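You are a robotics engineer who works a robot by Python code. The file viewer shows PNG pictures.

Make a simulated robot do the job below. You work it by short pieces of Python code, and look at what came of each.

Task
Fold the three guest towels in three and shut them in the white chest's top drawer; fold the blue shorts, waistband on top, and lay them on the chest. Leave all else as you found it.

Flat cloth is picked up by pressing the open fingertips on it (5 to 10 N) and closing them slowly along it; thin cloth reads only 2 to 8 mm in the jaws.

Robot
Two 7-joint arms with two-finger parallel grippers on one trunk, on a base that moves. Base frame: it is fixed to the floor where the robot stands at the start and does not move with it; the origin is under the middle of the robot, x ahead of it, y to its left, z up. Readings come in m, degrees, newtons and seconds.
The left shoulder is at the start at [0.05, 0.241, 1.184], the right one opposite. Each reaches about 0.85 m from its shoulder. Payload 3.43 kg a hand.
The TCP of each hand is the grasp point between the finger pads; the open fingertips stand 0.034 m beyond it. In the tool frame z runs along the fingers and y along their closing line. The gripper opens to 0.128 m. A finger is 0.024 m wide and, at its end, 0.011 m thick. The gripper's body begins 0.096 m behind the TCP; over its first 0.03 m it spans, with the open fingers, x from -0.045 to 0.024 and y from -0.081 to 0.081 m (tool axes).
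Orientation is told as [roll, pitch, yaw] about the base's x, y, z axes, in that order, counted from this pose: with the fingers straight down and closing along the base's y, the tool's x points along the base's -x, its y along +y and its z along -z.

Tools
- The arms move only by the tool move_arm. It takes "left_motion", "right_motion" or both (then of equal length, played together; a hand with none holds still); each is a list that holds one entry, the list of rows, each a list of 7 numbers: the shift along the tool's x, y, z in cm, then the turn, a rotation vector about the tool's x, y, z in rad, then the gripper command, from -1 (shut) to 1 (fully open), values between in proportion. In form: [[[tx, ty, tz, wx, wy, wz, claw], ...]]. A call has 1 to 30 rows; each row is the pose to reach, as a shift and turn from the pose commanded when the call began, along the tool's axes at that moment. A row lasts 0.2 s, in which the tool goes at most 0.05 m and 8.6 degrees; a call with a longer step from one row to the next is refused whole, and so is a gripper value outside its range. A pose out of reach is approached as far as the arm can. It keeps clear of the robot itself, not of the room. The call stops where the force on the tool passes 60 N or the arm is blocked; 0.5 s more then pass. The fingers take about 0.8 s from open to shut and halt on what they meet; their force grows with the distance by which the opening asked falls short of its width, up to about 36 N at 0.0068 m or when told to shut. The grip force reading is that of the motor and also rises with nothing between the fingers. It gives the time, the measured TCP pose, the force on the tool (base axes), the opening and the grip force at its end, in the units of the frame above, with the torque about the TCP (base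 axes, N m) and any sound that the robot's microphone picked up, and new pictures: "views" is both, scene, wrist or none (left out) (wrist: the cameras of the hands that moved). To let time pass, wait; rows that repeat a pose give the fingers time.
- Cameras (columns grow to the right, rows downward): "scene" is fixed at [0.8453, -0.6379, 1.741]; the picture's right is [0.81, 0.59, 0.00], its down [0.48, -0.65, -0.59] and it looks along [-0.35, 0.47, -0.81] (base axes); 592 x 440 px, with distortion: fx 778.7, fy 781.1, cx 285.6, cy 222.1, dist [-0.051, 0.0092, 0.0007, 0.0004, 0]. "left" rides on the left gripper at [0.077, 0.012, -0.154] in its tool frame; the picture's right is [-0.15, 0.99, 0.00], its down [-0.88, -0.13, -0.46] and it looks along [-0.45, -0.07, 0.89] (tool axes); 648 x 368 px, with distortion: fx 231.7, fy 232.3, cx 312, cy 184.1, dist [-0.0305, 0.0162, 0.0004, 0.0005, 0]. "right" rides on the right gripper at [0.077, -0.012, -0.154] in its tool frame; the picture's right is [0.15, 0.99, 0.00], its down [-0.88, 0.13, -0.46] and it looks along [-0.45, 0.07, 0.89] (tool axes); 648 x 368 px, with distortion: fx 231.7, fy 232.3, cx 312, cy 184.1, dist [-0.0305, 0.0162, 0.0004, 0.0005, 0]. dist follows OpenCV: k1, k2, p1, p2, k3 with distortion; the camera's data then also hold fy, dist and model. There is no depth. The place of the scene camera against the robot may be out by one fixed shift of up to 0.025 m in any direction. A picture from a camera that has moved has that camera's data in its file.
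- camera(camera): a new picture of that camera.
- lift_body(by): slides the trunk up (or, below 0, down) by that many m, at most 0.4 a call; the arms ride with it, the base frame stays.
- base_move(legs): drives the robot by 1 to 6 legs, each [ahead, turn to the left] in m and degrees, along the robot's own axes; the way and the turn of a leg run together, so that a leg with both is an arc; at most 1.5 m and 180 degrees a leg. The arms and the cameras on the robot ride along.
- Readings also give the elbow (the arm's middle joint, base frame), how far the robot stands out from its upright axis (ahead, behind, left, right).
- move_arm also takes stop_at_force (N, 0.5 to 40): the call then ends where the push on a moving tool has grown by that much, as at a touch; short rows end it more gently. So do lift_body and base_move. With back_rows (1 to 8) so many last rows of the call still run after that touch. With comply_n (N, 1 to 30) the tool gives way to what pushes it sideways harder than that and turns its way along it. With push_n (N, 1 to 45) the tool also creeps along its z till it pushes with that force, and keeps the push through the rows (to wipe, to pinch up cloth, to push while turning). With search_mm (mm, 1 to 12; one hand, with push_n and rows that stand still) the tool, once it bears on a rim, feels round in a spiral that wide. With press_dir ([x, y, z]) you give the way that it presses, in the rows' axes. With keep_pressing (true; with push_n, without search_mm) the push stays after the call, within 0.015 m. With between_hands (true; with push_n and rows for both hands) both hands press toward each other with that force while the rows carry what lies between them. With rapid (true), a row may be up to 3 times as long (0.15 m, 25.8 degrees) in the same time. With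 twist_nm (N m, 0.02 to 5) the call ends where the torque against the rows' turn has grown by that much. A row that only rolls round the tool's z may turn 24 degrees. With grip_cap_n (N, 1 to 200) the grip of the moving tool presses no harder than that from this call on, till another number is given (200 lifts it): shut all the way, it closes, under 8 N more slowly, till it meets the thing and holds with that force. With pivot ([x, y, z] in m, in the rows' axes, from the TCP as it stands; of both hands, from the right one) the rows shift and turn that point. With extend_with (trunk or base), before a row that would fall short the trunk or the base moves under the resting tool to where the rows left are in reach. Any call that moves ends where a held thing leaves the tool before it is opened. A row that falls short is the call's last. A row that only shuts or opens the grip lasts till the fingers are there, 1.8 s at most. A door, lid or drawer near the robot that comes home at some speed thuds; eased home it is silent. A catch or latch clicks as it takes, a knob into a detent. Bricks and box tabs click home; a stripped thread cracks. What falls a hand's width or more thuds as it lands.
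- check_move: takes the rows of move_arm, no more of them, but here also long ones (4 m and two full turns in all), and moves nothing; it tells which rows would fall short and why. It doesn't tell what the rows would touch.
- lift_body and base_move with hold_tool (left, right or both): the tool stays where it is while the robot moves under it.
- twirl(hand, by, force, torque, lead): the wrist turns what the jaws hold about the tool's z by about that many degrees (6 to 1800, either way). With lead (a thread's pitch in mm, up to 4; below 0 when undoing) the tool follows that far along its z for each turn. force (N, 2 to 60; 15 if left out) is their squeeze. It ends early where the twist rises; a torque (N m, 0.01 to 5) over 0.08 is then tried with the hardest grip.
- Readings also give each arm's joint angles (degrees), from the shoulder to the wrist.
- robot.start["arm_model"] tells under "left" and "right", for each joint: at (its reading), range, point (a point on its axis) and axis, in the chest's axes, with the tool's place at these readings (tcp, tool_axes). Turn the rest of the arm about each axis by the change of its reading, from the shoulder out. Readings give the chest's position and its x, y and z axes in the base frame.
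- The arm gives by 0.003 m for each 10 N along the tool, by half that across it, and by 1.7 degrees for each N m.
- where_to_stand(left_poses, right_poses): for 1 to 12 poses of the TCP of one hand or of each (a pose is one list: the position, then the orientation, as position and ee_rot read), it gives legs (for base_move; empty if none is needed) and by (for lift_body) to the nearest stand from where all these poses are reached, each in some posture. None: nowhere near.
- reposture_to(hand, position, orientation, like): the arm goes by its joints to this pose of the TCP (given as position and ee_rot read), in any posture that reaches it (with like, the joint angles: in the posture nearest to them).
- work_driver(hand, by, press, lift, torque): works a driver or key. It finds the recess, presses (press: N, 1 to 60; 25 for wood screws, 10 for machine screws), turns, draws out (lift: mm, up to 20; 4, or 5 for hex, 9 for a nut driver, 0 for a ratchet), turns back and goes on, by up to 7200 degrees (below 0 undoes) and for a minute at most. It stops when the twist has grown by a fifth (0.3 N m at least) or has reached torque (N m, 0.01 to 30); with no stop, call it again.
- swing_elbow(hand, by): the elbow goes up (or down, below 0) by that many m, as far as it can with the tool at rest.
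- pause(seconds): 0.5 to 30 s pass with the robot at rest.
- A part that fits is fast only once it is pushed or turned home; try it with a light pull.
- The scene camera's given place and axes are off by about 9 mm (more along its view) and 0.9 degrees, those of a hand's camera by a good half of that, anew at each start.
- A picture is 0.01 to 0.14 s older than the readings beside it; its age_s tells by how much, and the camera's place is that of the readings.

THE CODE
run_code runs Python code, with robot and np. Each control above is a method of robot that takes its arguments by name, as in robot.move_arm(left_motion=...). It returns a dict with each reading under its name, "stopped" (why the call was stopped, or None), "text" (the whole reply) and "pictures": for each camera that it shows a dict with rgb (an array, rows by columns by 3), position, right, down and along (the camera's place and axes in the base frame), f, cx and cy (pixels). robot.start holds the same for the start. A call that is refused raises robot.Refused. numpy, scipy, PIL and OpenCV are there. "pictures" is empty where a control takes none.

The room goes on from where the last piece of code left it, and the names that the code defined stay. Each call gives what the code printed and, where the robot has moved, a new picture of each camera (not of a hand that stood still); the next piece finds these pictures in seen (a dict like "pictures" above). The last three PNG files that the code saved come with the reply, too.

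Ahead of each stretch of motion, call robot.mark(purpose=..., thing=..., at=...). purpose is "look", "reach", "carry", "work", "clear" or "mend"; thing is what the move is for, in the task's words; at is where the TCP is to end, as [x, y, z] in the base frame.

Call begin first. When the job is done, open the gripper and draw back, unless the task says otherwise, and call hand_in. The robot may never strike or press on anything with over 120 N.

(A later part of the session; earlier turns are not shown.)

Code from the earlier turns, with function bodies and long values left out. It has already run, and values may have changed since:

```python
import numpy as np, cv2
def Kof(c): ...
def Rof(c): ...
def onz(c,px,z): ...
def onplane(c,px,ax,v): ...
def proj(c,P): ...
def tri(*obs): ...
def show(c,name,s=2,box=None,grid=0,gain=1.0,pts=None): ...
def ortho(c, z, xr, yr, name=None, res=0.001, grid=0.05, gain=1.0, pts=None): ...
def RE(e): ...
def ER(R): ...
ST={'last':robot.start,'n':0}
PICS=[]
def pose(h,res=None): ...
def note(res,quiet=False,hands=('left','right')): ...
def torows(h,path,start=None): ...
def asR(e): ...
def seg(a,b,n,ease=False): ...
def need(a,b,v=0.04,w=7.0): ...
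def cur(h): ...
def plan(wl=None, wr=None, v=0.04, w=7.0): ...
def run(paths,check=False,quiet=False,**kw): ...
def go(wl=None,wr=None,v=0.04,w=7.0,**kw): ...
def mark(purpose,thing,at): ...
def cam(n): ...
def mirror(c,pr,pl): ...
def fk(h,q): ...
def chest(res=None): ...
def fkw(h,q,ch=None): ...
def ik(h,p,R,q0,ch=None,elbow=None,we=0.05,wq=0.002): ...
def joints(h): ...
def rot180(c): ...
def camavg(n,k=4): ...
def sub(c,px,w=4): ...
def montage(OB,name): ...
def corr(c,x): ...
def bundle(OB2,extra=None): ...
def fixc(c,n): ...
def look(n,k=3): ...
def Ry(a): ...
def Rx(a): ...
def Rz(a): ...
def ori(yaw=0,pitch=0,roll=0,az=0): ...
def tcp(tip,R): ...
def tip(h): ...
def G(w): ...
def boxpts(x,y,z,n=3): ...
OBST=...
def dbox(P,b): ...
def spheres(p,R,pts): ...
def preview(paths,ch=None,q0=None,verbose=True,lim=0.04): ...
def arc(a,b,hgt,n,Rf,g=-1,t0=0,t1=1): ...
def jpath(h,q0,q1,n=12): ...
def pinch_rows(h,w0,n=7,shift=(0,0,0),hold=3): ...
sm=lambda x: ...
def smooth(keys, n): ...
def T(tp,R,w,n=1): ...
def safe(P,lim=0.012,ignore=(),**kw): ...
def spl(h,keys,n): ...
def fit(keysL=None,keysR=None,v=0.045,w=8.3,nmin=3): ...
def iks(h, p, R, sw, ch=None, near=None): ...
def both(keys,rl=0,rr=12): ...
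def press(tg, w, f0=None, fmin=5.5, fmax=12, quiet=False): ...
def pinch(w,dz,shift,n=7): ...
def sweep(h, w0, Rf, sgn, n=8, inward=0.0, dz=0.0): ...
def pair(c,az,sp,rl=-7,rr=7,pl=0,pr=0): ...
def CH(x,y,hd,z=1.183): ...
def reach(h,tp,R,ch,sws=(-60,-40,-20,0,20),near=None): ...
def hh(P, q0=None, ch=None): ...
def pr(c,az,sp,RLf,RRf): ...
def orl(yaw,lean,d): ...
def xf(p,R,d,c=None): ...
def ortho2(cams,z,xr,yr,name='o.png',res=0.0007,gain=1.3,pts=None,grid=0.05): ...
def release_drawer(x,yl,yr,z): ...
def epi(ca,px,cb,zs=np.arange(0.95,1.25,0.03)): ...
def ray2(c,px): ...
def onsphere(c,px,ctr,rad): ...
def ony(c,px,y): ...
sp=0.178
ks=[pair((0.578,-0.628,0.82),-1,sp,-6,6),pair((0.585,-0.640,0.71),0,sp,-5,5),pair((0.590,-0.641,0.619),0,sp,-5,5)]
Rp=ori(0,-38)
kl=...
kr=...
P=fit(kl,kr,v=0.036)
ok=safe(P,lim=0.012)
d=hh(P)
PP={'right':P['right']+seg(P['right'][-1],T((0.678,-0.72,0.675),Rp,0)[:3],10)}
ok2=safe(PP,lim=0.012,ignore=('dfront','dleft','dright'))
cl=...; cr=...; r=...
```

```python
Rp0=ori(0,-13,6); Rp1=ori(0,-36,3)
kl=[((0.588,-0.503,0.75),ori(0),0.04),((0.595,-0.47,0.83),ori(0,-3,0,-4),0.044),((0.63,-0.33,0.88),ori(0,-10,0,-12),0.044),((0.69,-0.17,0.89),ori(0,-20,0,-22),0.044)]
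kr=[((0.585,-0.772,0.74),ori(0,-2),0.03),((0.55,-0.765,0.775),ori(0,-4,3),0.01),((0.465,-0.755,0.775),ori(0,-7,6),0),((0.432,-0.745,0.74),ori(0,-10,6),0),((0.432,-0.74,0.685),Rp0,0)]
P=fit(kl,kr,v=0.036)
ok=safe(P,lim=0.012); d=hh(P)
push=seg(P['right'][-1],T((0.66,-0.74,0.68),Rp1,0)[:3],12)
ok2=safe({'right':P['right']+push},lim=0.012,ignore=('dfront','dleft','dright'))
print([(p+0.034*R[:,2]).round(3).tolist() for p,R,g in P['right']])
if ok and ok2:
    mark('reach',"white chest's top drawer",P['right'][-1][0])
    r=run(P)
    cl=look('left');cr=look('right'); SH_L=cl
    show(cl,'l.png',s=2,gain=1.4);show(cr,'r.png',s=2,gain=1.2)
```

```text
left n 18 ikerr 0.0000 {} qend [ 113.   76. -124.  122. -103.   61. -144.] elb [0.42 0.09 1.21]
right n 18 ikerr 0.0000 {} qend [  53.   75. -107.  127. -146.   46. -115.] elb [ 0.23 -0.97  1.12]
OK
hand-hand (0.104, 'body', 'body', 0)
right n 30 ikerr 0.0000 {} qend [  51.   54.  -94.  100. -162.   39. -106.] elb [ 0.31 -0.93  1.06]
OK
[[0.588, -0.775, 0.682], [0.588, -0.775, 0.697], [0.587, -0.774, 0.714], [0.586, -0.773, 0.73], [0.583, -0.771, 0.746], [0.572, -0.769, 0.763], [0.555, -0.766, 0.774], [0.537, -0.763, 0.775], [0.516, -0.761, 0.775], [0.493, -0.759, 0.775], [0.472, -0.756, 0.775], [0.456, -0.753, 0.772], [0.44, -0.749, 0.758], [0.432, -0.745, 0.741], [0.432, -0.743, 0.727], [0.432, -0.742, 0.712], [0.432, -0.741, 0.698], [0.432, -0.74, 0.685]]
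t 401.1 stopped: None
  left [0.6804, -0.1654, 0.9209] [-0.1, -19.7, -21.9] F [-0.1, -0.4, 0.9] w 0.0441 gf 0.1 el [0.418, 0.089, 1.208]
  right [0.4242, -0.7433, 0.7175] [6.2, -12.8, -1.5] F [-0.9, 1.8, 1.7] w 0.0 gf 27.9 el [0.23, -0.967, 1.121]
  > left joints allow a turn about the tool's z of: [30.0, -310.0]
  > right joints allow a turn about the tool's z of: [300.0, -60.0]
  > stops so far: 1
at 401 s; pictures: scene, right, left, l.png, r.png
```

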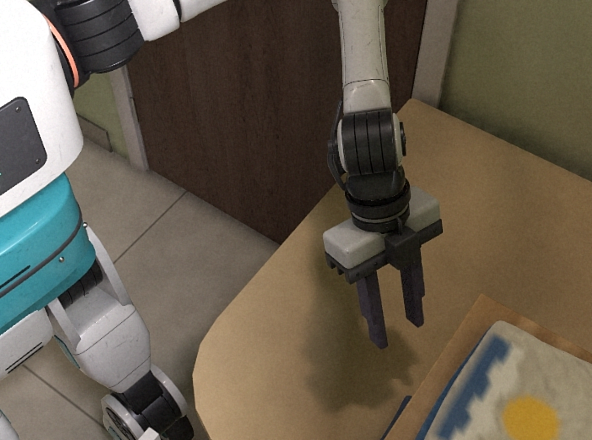

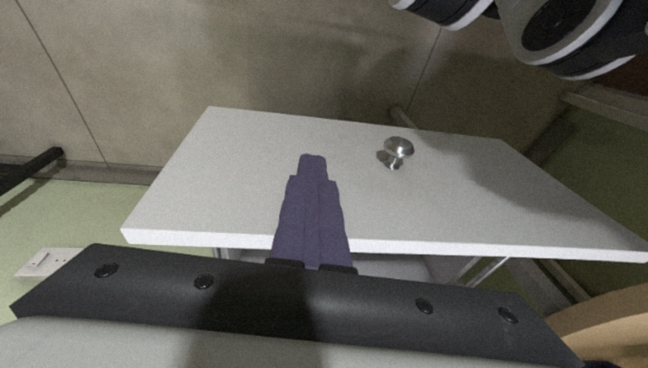

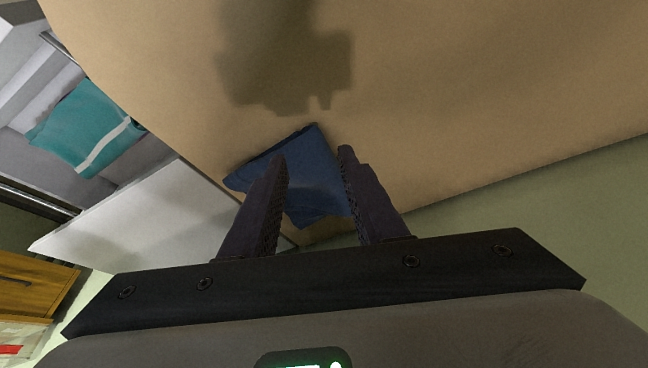

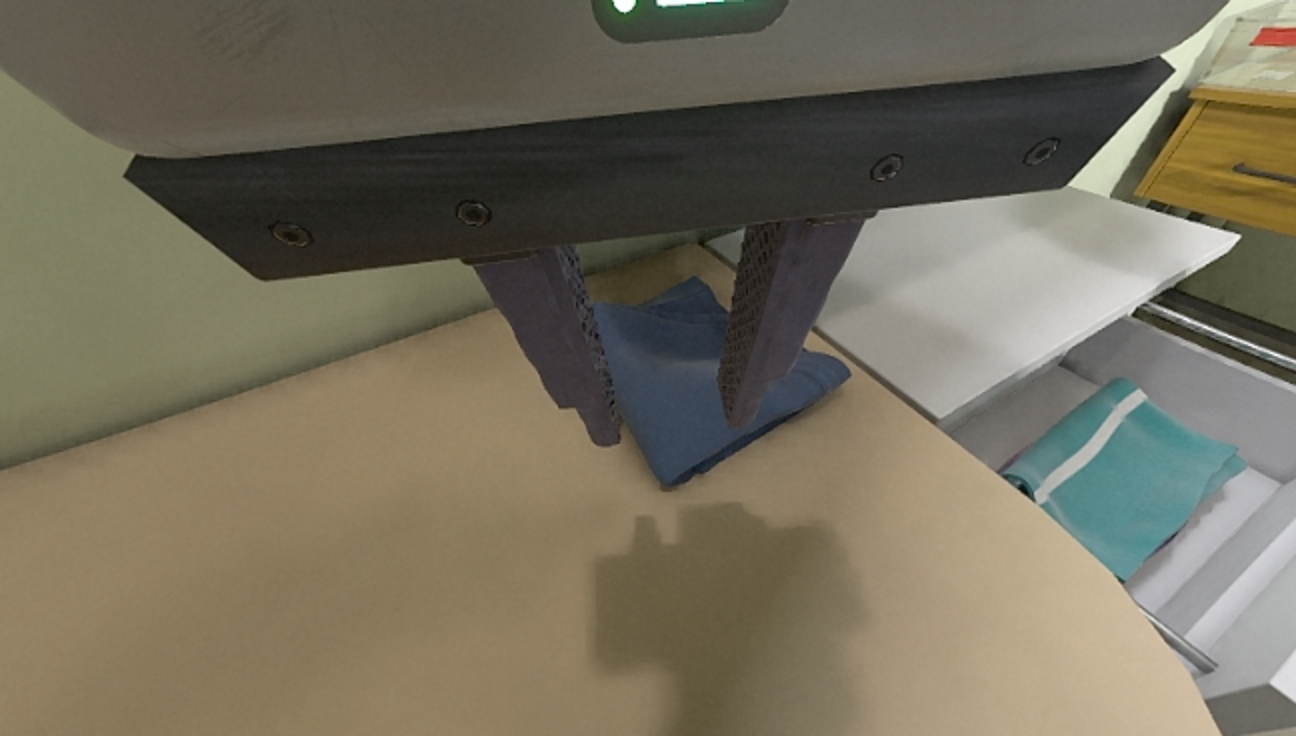

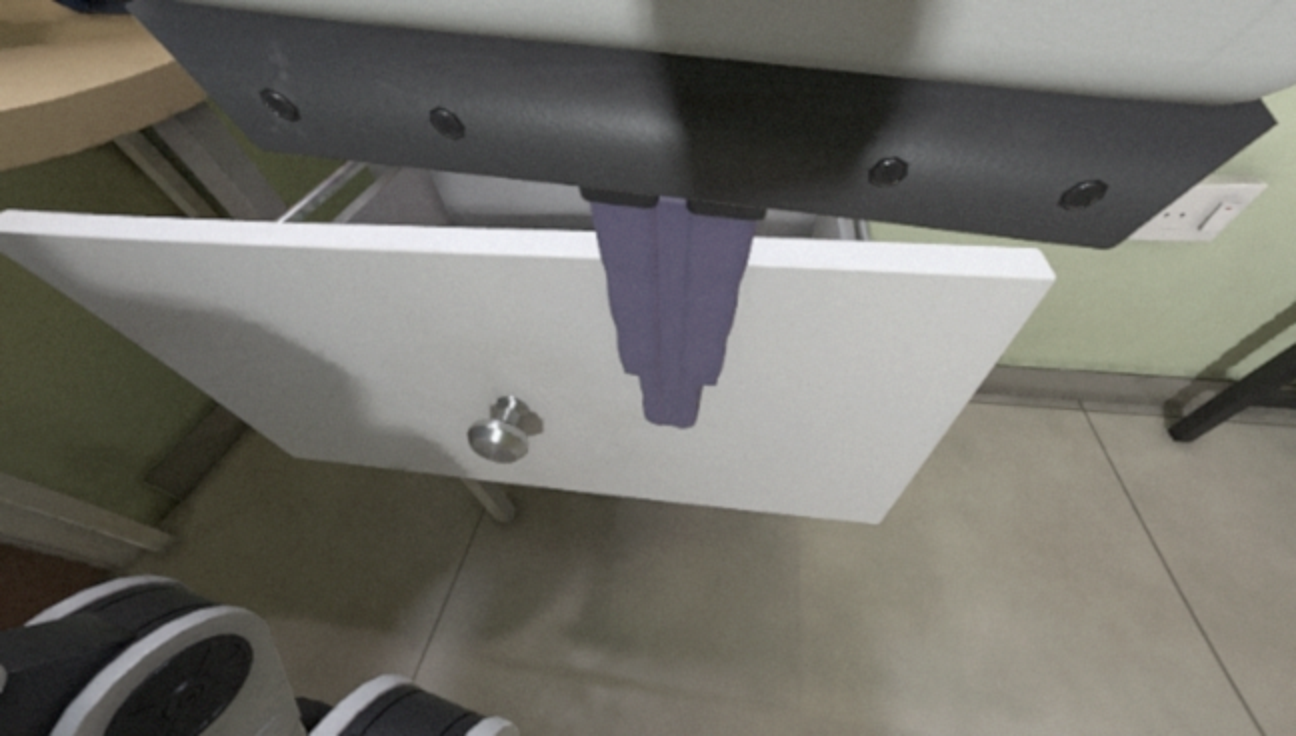

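```python
Rp1=ori(0,-30,3)
a=cur('right'); b=T((0.655,-0.74,0.68),Rp1,0)[:3]
ts=[0.04,0.075,0.12,0.19,0.28,0.38,0.48,0.58,0.68,0.77,0.85,0.92,0.97,1.0]
full=seg(a,b,100); P={'right':[full[int(round(t*100))-1] for t in ts]}
if safe(P,lim=0.012,ignore=('dfront','dleft','dright')):
    mark('work',"white chest's top drawer",tcp((0.678,-0.74,0.68),Rp1))
    r=run(P); print(tip('right'))
    if not r['stopped'] and abs(r['right_ft_force'][0])<12:
        r=go(None,[T((0.688,-0.74,0.68),Rp1,0,6)],stop_at_force=9); print(tip('right'))
    cr=look('right'); cl=look('left'); show(cr,'r.png',s=2,gain=1.2); show(cl,'l.png',s=2,gain=1.3)
```

```text
right n 14 ikerr 0.0000 {} qend [  58.   53. -100.   99. -149.   40. -112.] elb [ 0.33 -0.92  1.07]
OK
t 404.3 stopped: None
  right [0.6362, -0.7411, 0.7092] [3.5, -29.6, -1.7] F [-7.4, 1.4, 0.9] w 0.0 gf 27.9 el [0.331, -0.925, 1.073]
  > right joints allow a turn about the tool's z of: [360.0, -100.0]
  > stops so far: 1
[ 0.653  -0.7395  0.6797]
t 406.1 stopped: stopped in row 6 (right hand): the force on the tool changed by as much as was asked; the commanded pose now lies on the row's line, as far along as the tool got
  right [0.6576, -0.7404, 0.7108] [3.6, -29.7, -1.5] F [-5.4, 2.9, 3.4] w 0.0 gf 27.8 el [0.345, -0.918, 1.072]
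  > right joints allow a turn about the tool's z of: [350.0, -100.0]
  > heard: click
  > stops so far: 1
  > stopped in row 6 (right hand): the force on the tool changed by as much as was asked; the commanded pose now lies on the row's line, as far along as the tool got
[ 0.6745 -0.7387  0.6813]
at 406 s; pictures: scene, right, r.png, l.png
```

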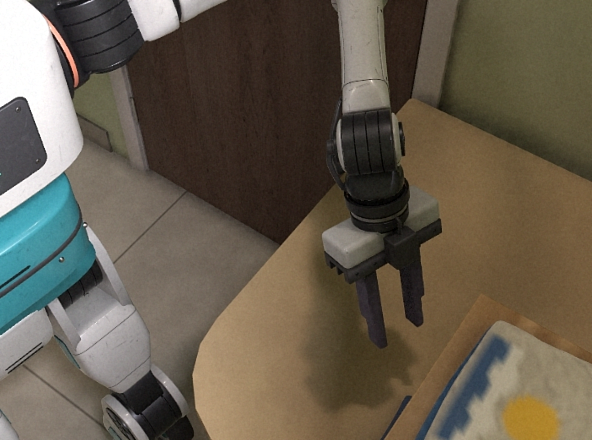

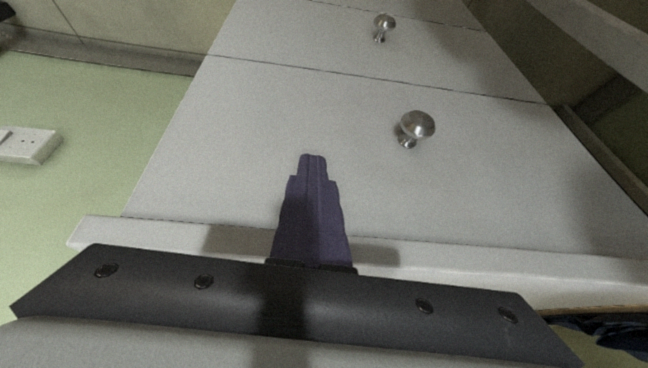

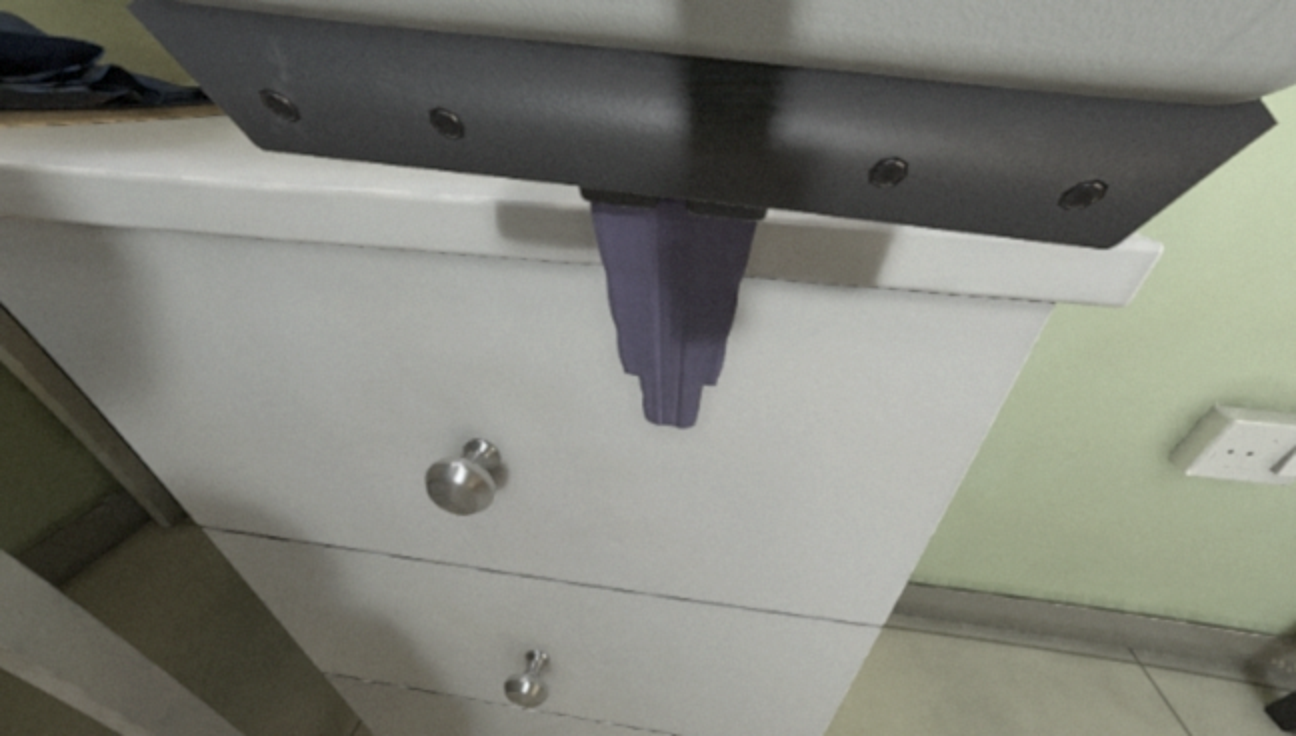

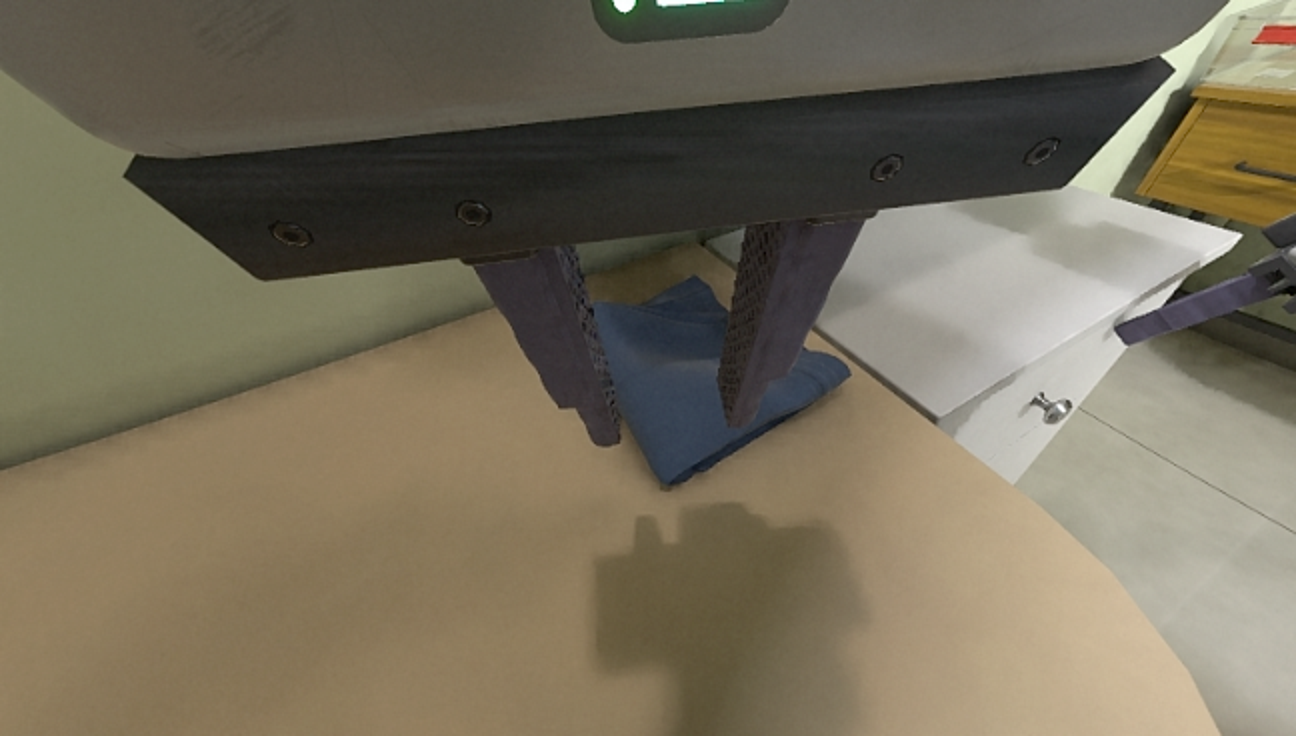

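```python
for k in ('dfront','dleft','dright'): OBST.pop(k,None)
kr=[((0.645,-0.735,0.705),ori(0,-28,3),0.02),((0.63,-0.70,0.785),ori(0,-26,3),0.05),((0.665,-0.56,0.85),ori(0,-30,5),0.065),((0.745,-0.42,0.86),ori(0,-38,6),0.065)]
P=fit(None,kr,v=0.04)
ok=safe(P,lim=0.012); d=hh({'right':P['right'],'left':[cur('left')]*len(P['right'])})
if ok and d>0.03:
    mark('reach','blue shorts',P['right'][-1][0])
    r=run(P)
    cr=look('right',5); cl=look('left',5); SH_R=cr; SH_L=cl
    show(cr,'r.png',s=4,box=(130,90,400,290),gain=1.9); show(cl,'l.png',s=5,box=(270,110,460,260),gain=1.8)
    ortho2([cr,cl],0.775,(0.66,1.0),(-0.42,-0.12),res=0.0005,gain=1.9)
```

```text
right n 15 ikerr 0.0000 {} qend [  74.    7.  -92.   93. -143.   75.  -95.] elb [ 0.49 -0.73  1.09]
OK
hand-hand (0.112, 'body', 'body', 14)
t 409.6 stopped: None
  right [0.7235, -0.4227, 0.8867] [7.2, -38.3, -4.5] F [-2.7, 2.2, 1.0] w 0.0644 gf 0.1 el [0.494, -0.729, 1.094]
  > right joints allow a turn about the tool's z of: [290.0, -110.0]
  > stops so far: 1
at 410 s; pictures: scene, right, r.png, l.png, o.png
```

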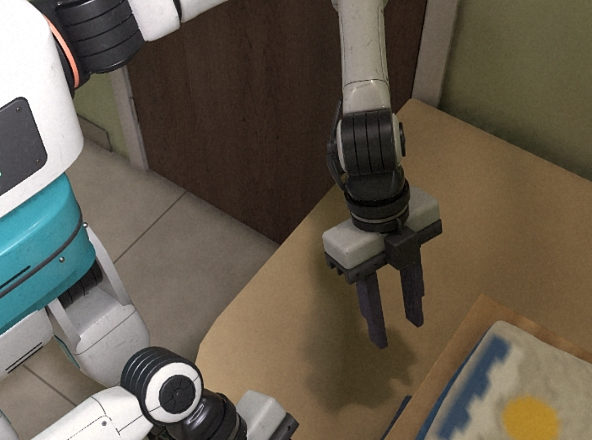

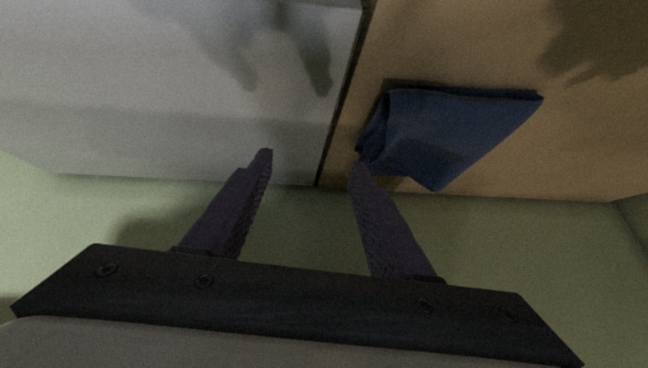

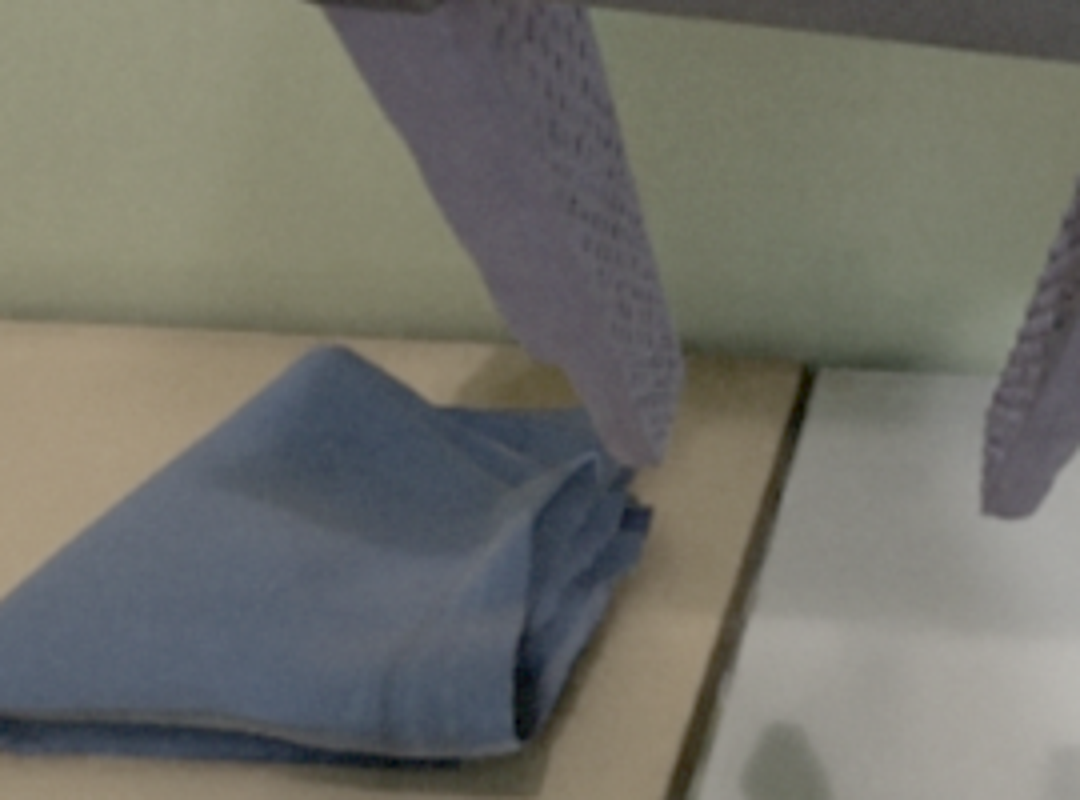

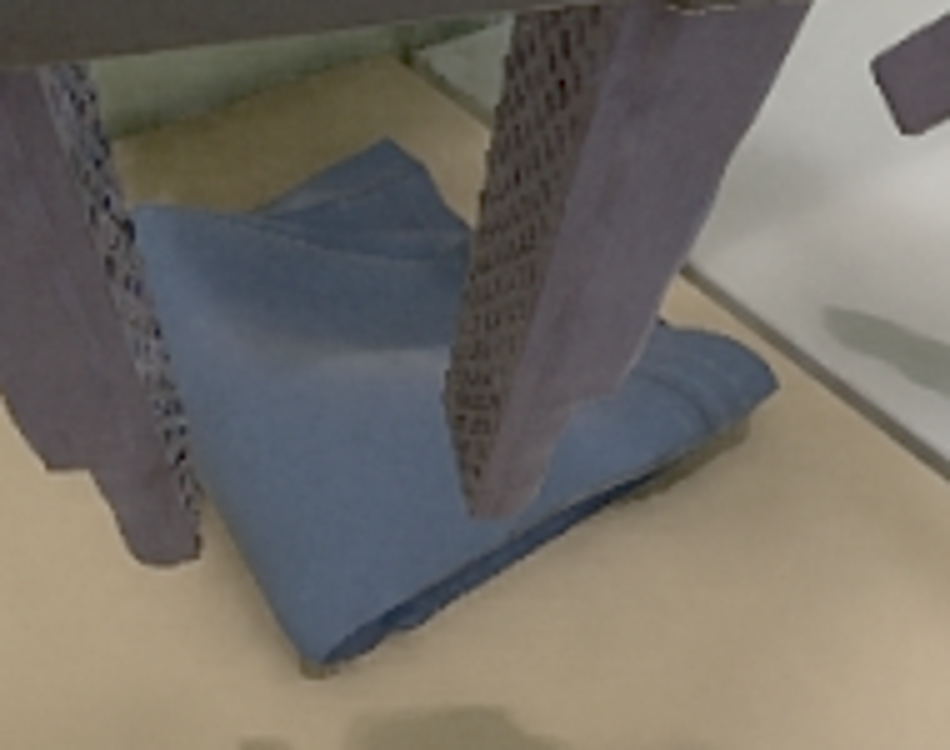

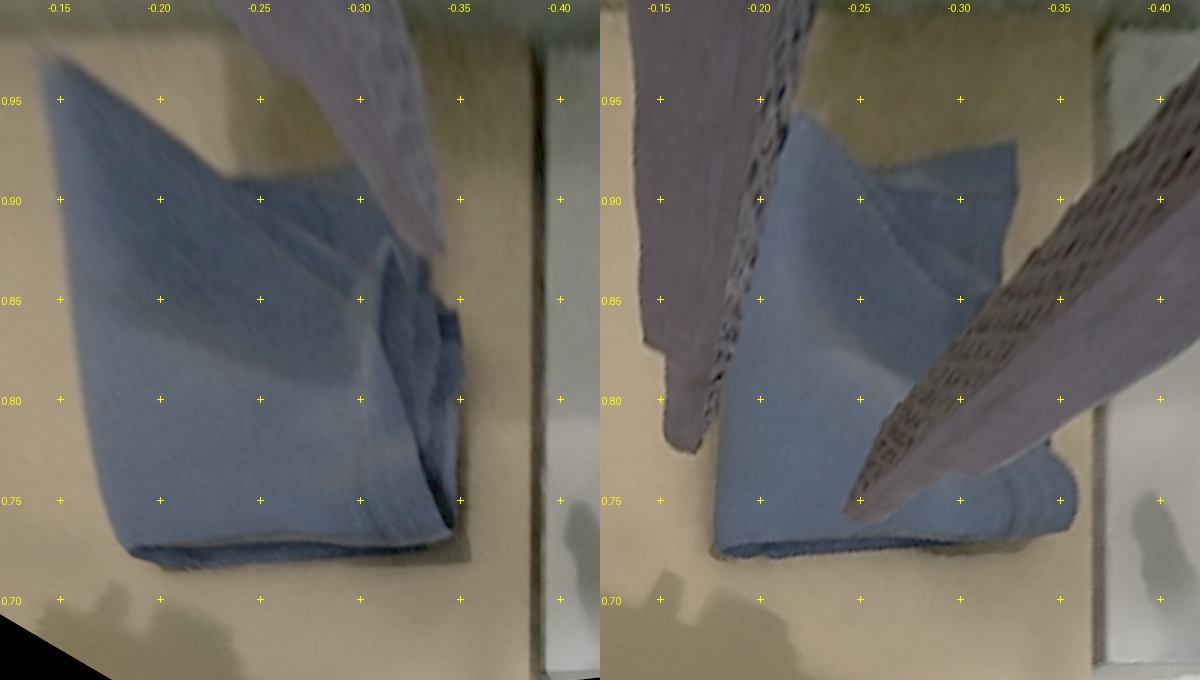

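```python
print('far crease',tri((cr,(212,177)),(cl,(298,151.5))))
print('near crease',tri((rot180(cr),(542,98)),(cl,(334,242))))
print('near waist',tri((cr,(261,276.5)),(cl,(425,187))))
c227=[p for p in PICS if 'left' in p]
print('far hem corner',onz(cl,(347.5,138),0.765))
print('hem near',onz(cr,(245,281),0.763), 'inner step',onz(cr,(292.5,217),0.775),onz(cr,(292.5,217),0.765))
show(cr,'r.png',s=8,box=(190,165,320,295),gain=2.2,grid=10)
print([ (i,np.round(p['left']['position'],2).tolist()) for i,p in enumerate(PICS) if 'left' in p][-5:])
```

```text
far crease (array([ 0.8896, -0.2056,  0.8102]), [0.001, 0.001])
near crease (array([ 0.726 , -0.1813,  0.7722]), [0.0002, 0.0002])
near waist (array([ 0.7316, -0.3488,  0.7789]), [0.0012, 0.0012])
far hem corner [ 0.9396 -0.3348  0.765 ]
hem near [ 0.7366 -0.3271  0.763 ] inner step [ 0.8433 -0.3483  0.775 ] [ 0.8585 -0.3433  0.765 ]
[(0, [0.25, 0.05, 1.15])]
at 410 s; pictures: r.png
```

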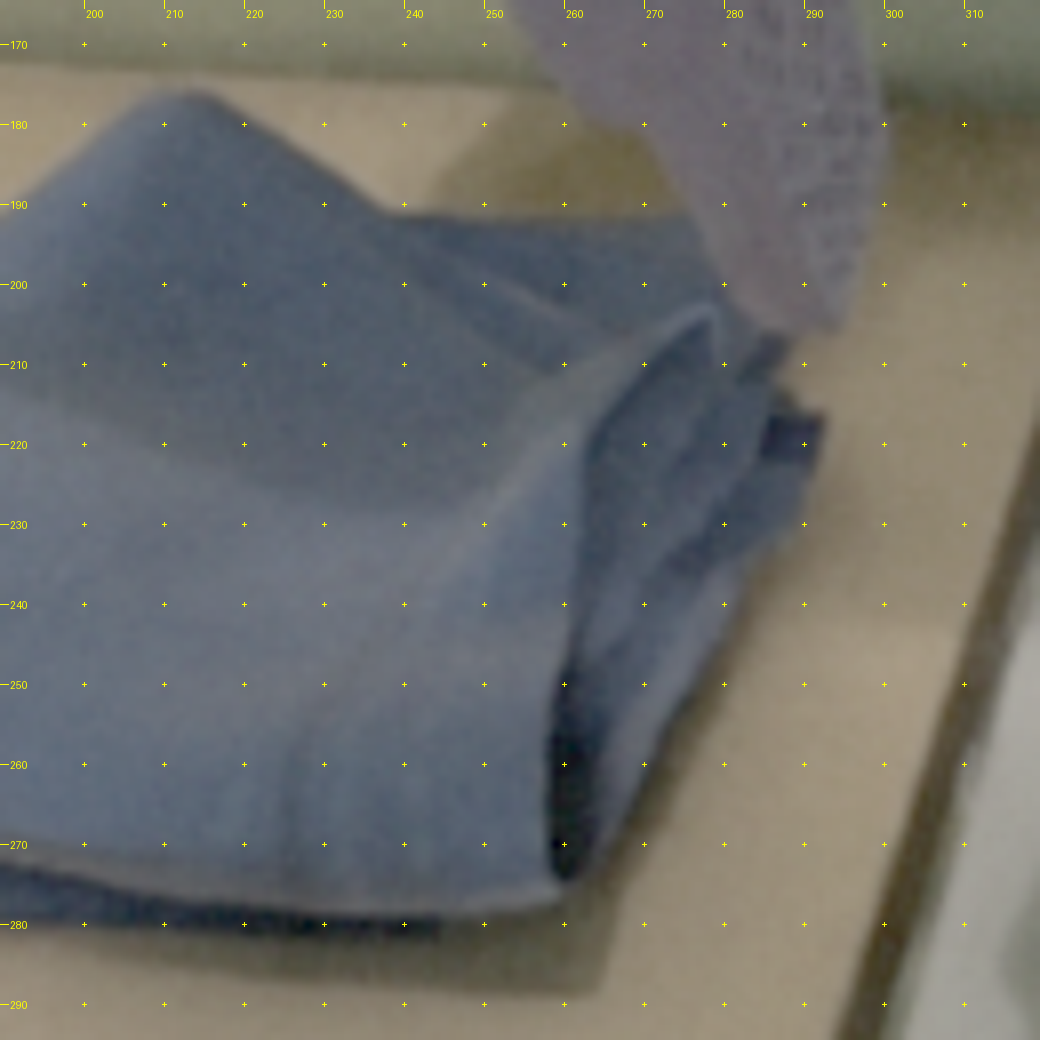

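```python
ws=0.072; RS=ori(0,-30,10); tS=np.array([0.808,-0.3205,0.7725])
P=fit(None,[((0.79,-0.345,0.845),ori(0,-33,9),ws),(tS+[0,0,0.022],RS,ws)],v=0.03)
P['right']+=[P['right'][-1]]
ok=safe(P,lim=0.012); d=hh({'right':P['right'],'left':[cur('left')]*len(P['right'])})
if ok and d>0.02:
    mark('reach','blue shorts',tcp(tS,RS))
    r=run(P)
    cr=look('right',4); cl=look('left',4)
    show(cr,'r.png',s=4,box=(170,110,440,290),gain=1.9); show(cl,'l.png',s=5,box=(270,110,460,260),gain=1.8)
    p,R=pose('right'); print(tip('right')+R[:,1]*ws/2,tip('right')-R[:,1]*ws/2,r['right_ft_torque'])
```

```text
right n 7 ikerr 0.0000 {'shelf': (0.03, 'wr', 6), 'shirts': (0.048, 'wr', 5)} qend [  68.  -19.  -89.   44. -133.   57. -115.] elb [ 0.49 -0.59  1.08]
right hand would fall short: row 6, 7 (row 6: the arm would meet the robot's body; short by 0.012 m and 1.0 degrees; the last pose is in reach with the trunk moved by -0.1 m; with extend_with the robot looks for a place from which the rows are in reach)
NOT OK
hand-hand (0.051, 'body', 'wr', 6)
at 410 s; pictures: scene
```

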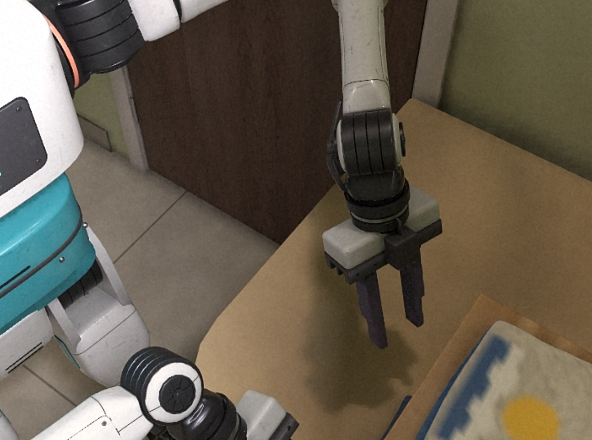

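```python
RS=ori(0,-44,10); tS=np.array([0.808,-0.3205,0.7735])
P=fit(None,[((0.79,-0.345,0.845),ori(0,-42,9),ws),(tS+[0,0,0.024],RS,ws)],v=0.03)
P['right']+=[P['right'][-1]]
ext=seg(P['right'][-1],T(tS,RS,ws)[:3],2); ext+=seg(ext[-1],T(tS+[0,0.03,0.002],ori(0,-44,22),0)[:3],4)
ok=safe({'right':P['right']+ext},lim=0.012); d=hh({'right':P['right']+ext,'left':[cur('left')]*len(P['right']+ext)})
if ok and d>0.02:
    mark('reach','blue shorts',tcp(tS,RS))
    r=run(P)
    cr=look('right',4); cl=look('left',4)
    show(cr,'r.png',s=4,box=(170,110,440,290),gain=1.9); show(cl,'l.png',s=5,box=(270,110,460,260),gain=1.8)
    p,R=pose('right'); print(tip('right')+R[:,1]*ws/2,tip('right')-R[:,1]*ws/2,r['right_ft_torque'])
```

```text
right n 13 ikerr 0.0000 {} qend [  61.  -14.  -95.   54. -159.   45.  -85.] elb [ 0.47 -0.61  1.04]
OK
hand-hand (0.053, 'body', 'wr', 5)
t 411.2 stopped: None
  right [0.7841, -0.3245, 0.8213] [14.1, -43.2, -9.9] F [-2.0, 2.7, 0.9] w 0.0706 gf 0.2 el [0.486, -0.612, 1.067]
  > right joints allow a turn about the tool's z of: [270.0, -60.0]
  > stops so far: 1
[ 0.8079 -0.2848  0.8037] [ 0.8077 -0.3556  0.7909] [-0.18, 0.05, -0.25]
at 411 s; pictures: scene, right, r.png, l.png
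```

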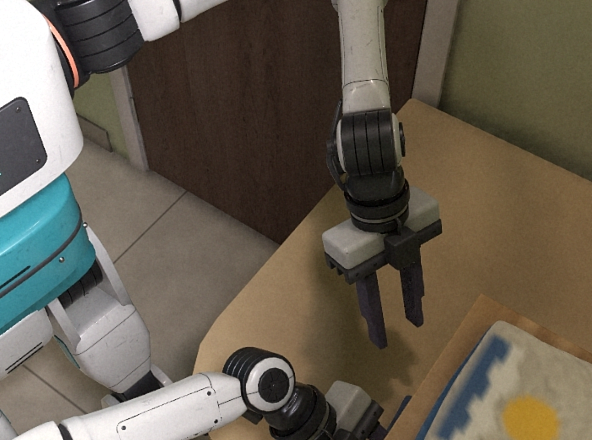

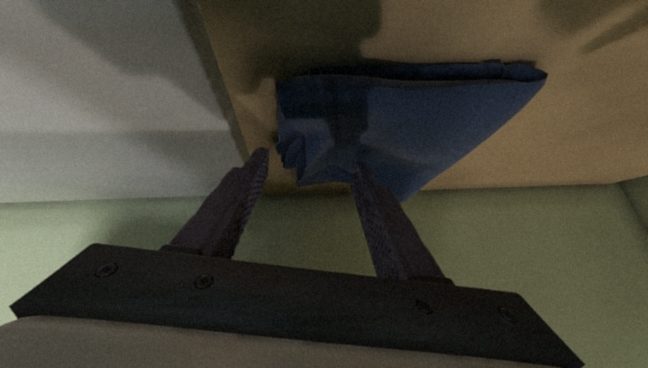

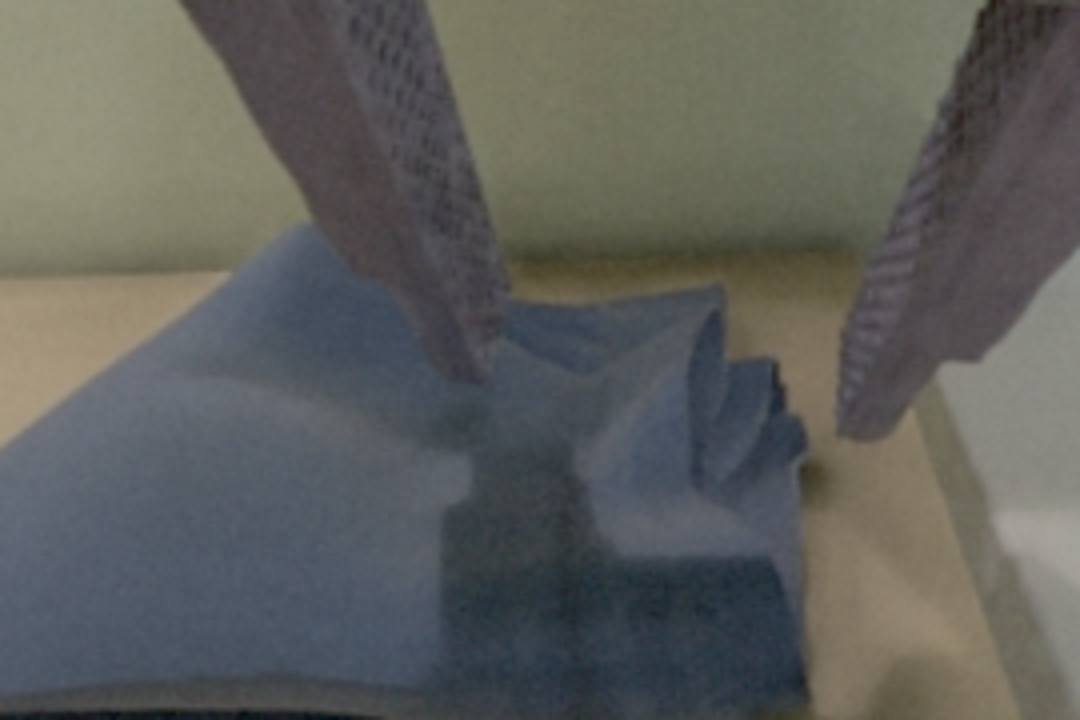

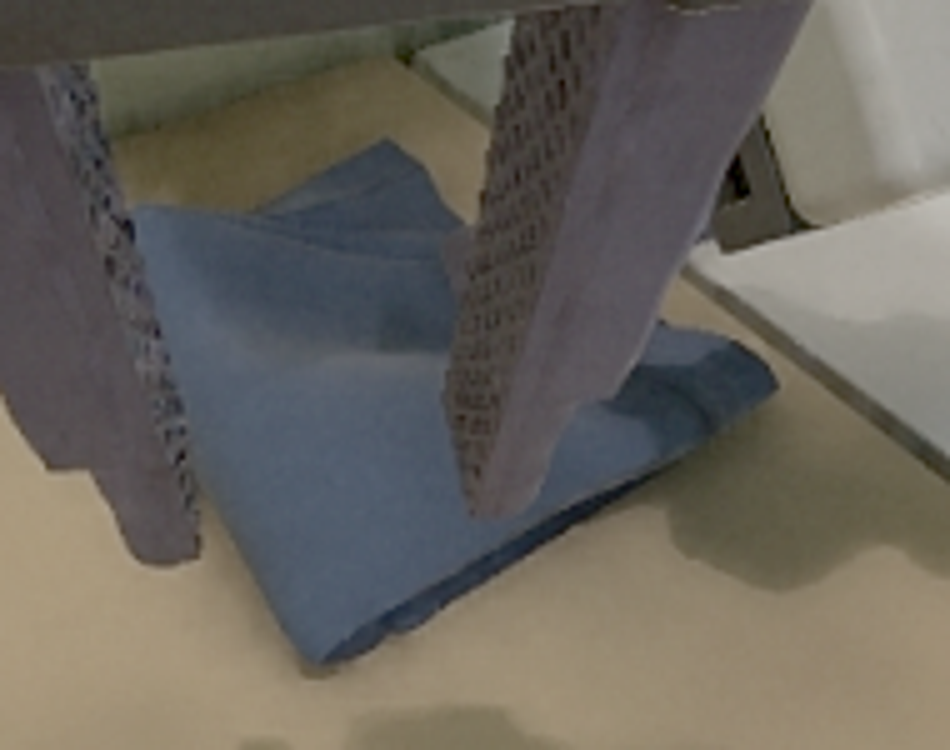

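```python
f0=np.array(ST['last']['right_ft_force']); t0=np.array(ST['last']['right_ft_torque'])
tS=np.array([0.806,-0.3195,0.7745])
r=go(None,[T(tS+[0,0,0.007],RS,ws,2),T(tS,RS,ws,2),T(tS,RS,ws,2)],stop_at_force=16)
F=np.array(r['right_ft_force'])-f0; Tq=np.array(r['right_ft_torque'])-t0
p,R=pose('right'); print(F,Tq,tip('right'),'cop y',p[1]+(Tq[0]+(0.76-p[2])*F[1])/max(F[2],0.5))
cr=look('right',4); show(cr,'r.png',s=4,box=(170,110,440,290),gain=2.0)
```

```text
t 412.8 stopped: None
  right [0.7824, -0.3235, 0.7997] [14.0, -43.3, -9.8] F [-1.8, 3.3, 3.6] w 0.0706 gf 0.1 el [0.481, -0.605, 1.057]
  > right joints allow a turn about the tool's z of: [30.0, -20.0]
  > stops so far: 1
[0.2 0.6 2.7] [-0.22  0.07 -0.17] [ 0.8061 -0.3192  0.7757] cop y -0.4138037037037037
at 413 s; pictures: scene, right, r.png
```

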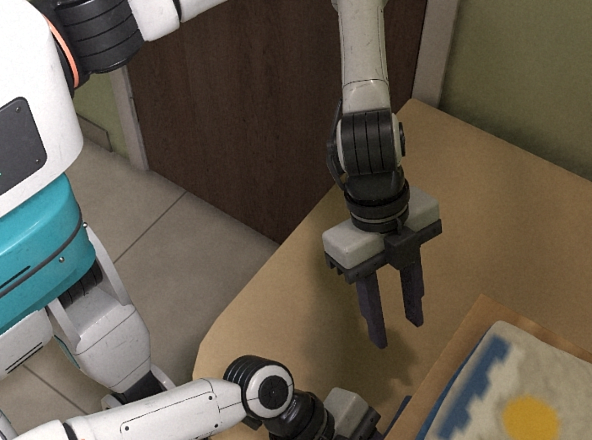

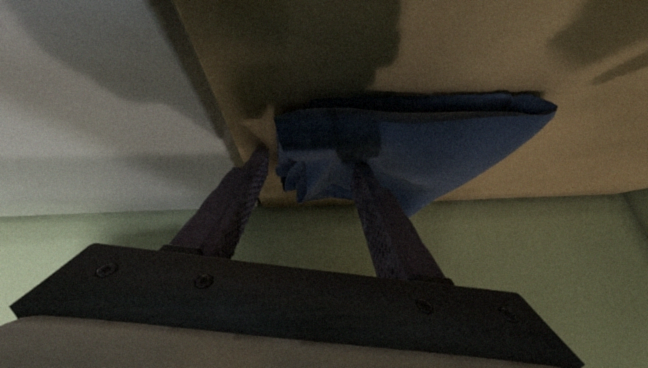

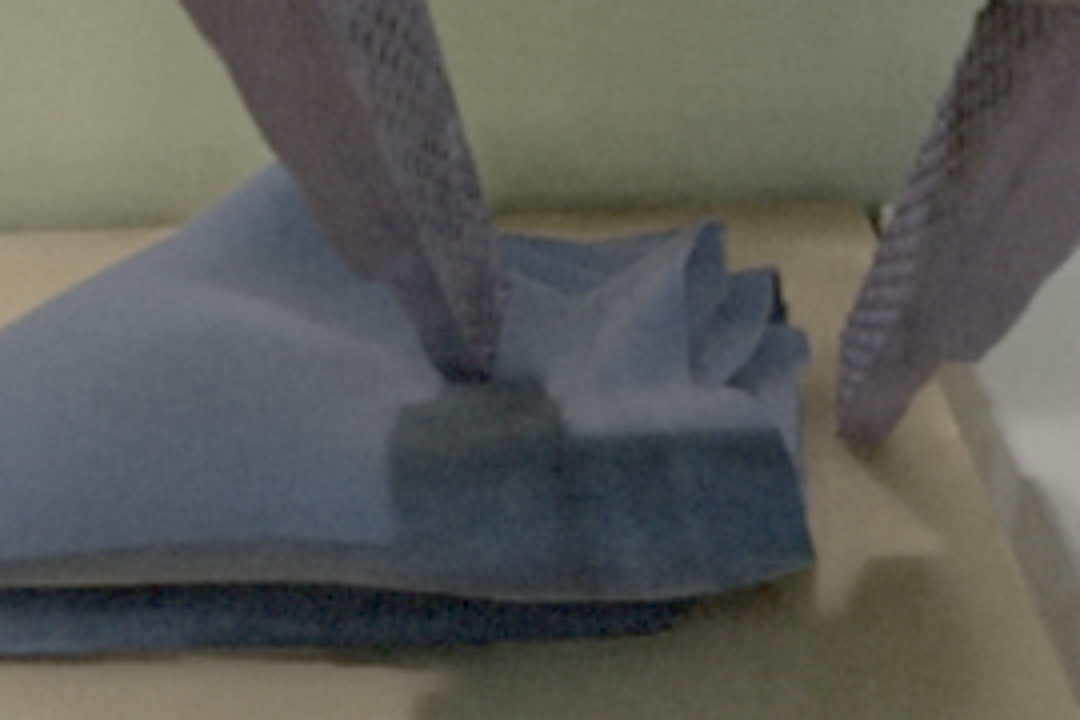

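```python
n=9
def Rf(a,t):
    wv=max(0.026,ws*(1-max(0,t-1/n))); return ori(0,-44,(1-a)*10+a*np.degrees(np.arcsin(0.0088/wv)))
P={'right':sweep('right',0.0706,Rf,1,n=n,dz=-0.0045)}
P['right'][0]=(P['right'][0][0]+[0,0,0.002],)+P['right'][0][1:]
for p,R,g in P['right']: print((p+0.034*R[:,2]).round(4),round(np.degrees(np.arcsin(R[2,1])),1),round((g+1)*0.064,3))
if safe(P,lim=0.01):
    mark('work','blue shorts',P['right'][-1][0])
    r=run(P); print(tip('right'))
    cr=look('right',4); cl=look('left',4)
    show(cr,'r.png',s=3,box=(110,110,440,310),gain=2.0); show(cl,'l.png',s=5,box=(270,110,460,260),gain=1.8)
```

```text
[ 0.8062 -0.3194  0.7742] 8.5 0.071
[ 0.8062 -0.3195  0.7731] 7.0 0.071
[ 0.8062 -0.3195  0.7731] 7.0 0.063
[ 0.8062 -0.3156  0.7731] 7.9 0.055
[ 0.8062 -0.3116  0.7731] 9.0 0.047
[ 0.8062 -0.3076  0.7731] 10.6 0.039
[ 0.8062 -0.3036  0.7731] 12.7 0.031
[ 0.8062 -0.2996  0.7731] 16.0 0.024
[ 0.8062 -0.2956  0.7734] 19.8 0.016
[ 0.8062 -0.2919  0.7748] 19.8 0.008
[ 0.8062 -0.2901  0.7754] 19.8 0.0
[ 0.8062 -0.2901  0.7754] 19.8 0.0
[ 0.8062 -0.2901  0.7754] 19.8 0.0
right n 13 ikerr 0.0000 {} qend [  63.  -15.  -98.   53. -157.   47.  -84.] elb [ 0.48 -0.61  1.05]
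right hand would fall short: row 4, 5, 6, 7, 8 (row 4: the arm would meet the robot's body; short by 0.005 m and 2.0 degrees; another posture of the arm reaches the last pose; with extend_with the robot looks for a place from which the rows are in reach)
NOT OK
at 413 s; pictures: scene
```

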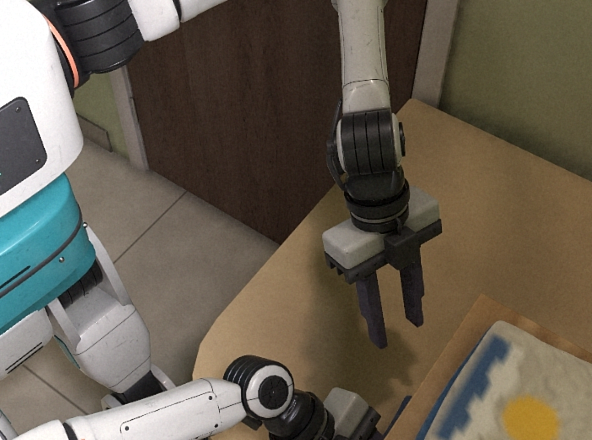

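```python
mark('reach','blue shorts',pose('right')[0])
r=note(robot.base_move(legs=[[0,8]],hold_tool='right')); print(tip('right'),ER(pose('right')[1]),joints('right'))
p,R=pose('right'); print('roll',np.degrees(np.arcsin(R[2,1])),tip('right')+R[:,1]*0.0353,tip('right')-R[:,1]*0.0353)
cr=look('right',4); show(cr,'r.png',s=4,box=(170,110,440,290),gain=2.0)
```

```text
t 415.4 stopped: None
  left [0.6393, -0.0998, 0.9206] [0.1, -19.8, -13.7] F [-0.5, -0.5, -0.6] w 0.0441 gf 0.2 el [0.344, 0.116, 1.207]
  right [0.782, -0.3226, 0.8] [14.2, -43.2, -9.4] F [-4.1, 4.9, 3.6] w 0.0725 gf 0.1 el [0.519, -0.623, 1.058]
  > stops so far: 1
[ 0.8056 -0.3181  0.776 ] [ 14.2 -43.2  -9.4] [  66.8   -4.3 -100.3   65.6 -155.4   59.2  -82.6]
roll 10.301116542088575 [ 0.8054 -0.2833  0.7823] [ 0.8059 -0.3528  0.7697]
at 416 s; pictures: scene, left, r.png
```

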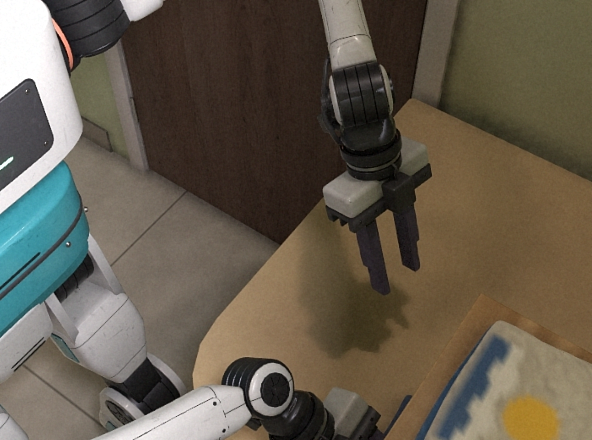

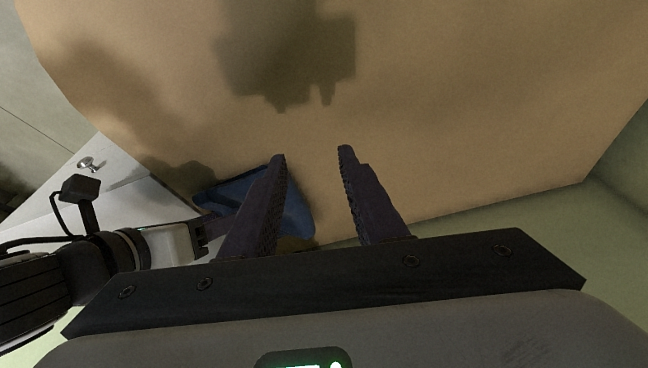

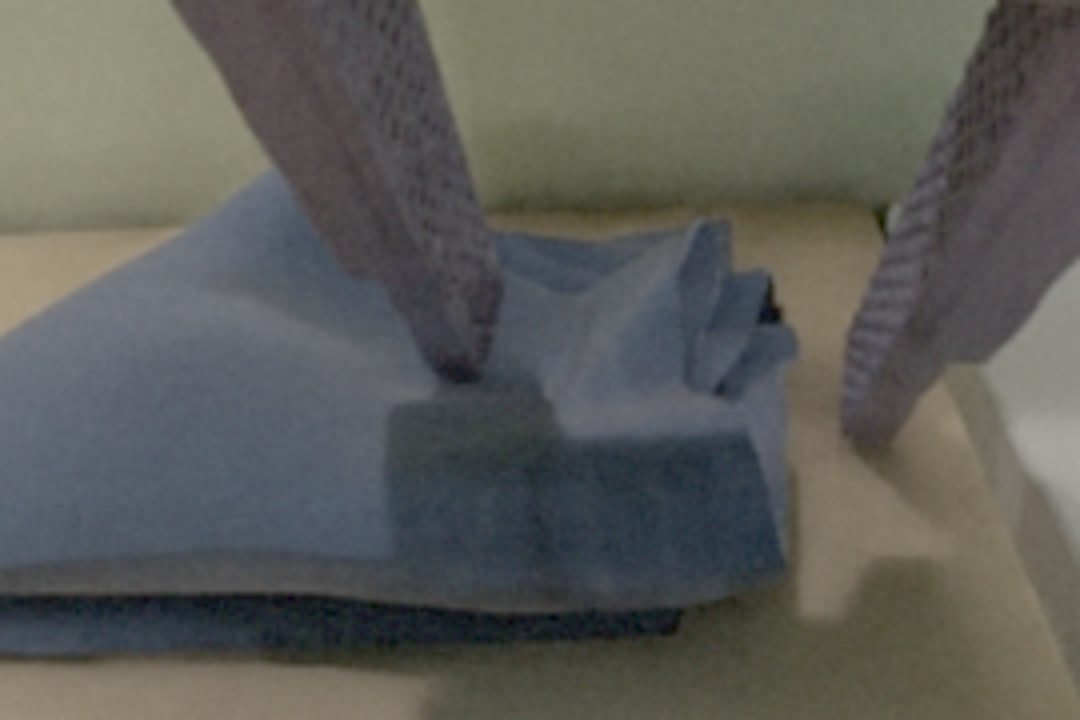

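```python
P={'right':sweep('right',0.0725,Rf,1,n=n,dz=-0.0048)}
P['right'][0]=(P['right'][0][0]+[0,0,0.002],)+P['right'][0][1:]
if safe(P,lim=0.01):
    mark('work','blue shorts',P['right'][-1][0])
    r=run(P); print(tip('right'))
    cr=look('right',4); cl=look('left',4)
    show(cr,'r.png',s=3,box=(110,110,440,310),gain=2.0); show(cl,'l.png',s=5,box=(310,90,500,240),gain=1.8)
```

```text
right n 13 ikerr 0.0000 {} qend [  64.   -5.  -98.   64. -159.   53.  -77.] elb [ 0.51 -0.62  1.05]
OK
t 418.9 stopped: None
  right [0.782, -0.2978, 0.7996] [26.3, -41.0, -18.3] F [-3.5, 0.2, 4.3] w 0.0133 gf 36.4 el [0.518, -0.62, 1.057]
  > right joints allow a turn about the tool's z of: [250.0, -120.0]
  > stops so far: 1
[ 0.8057 -0.2898  0.7766]
at 420 s; pictures: scene, right, r.png, l.png
```

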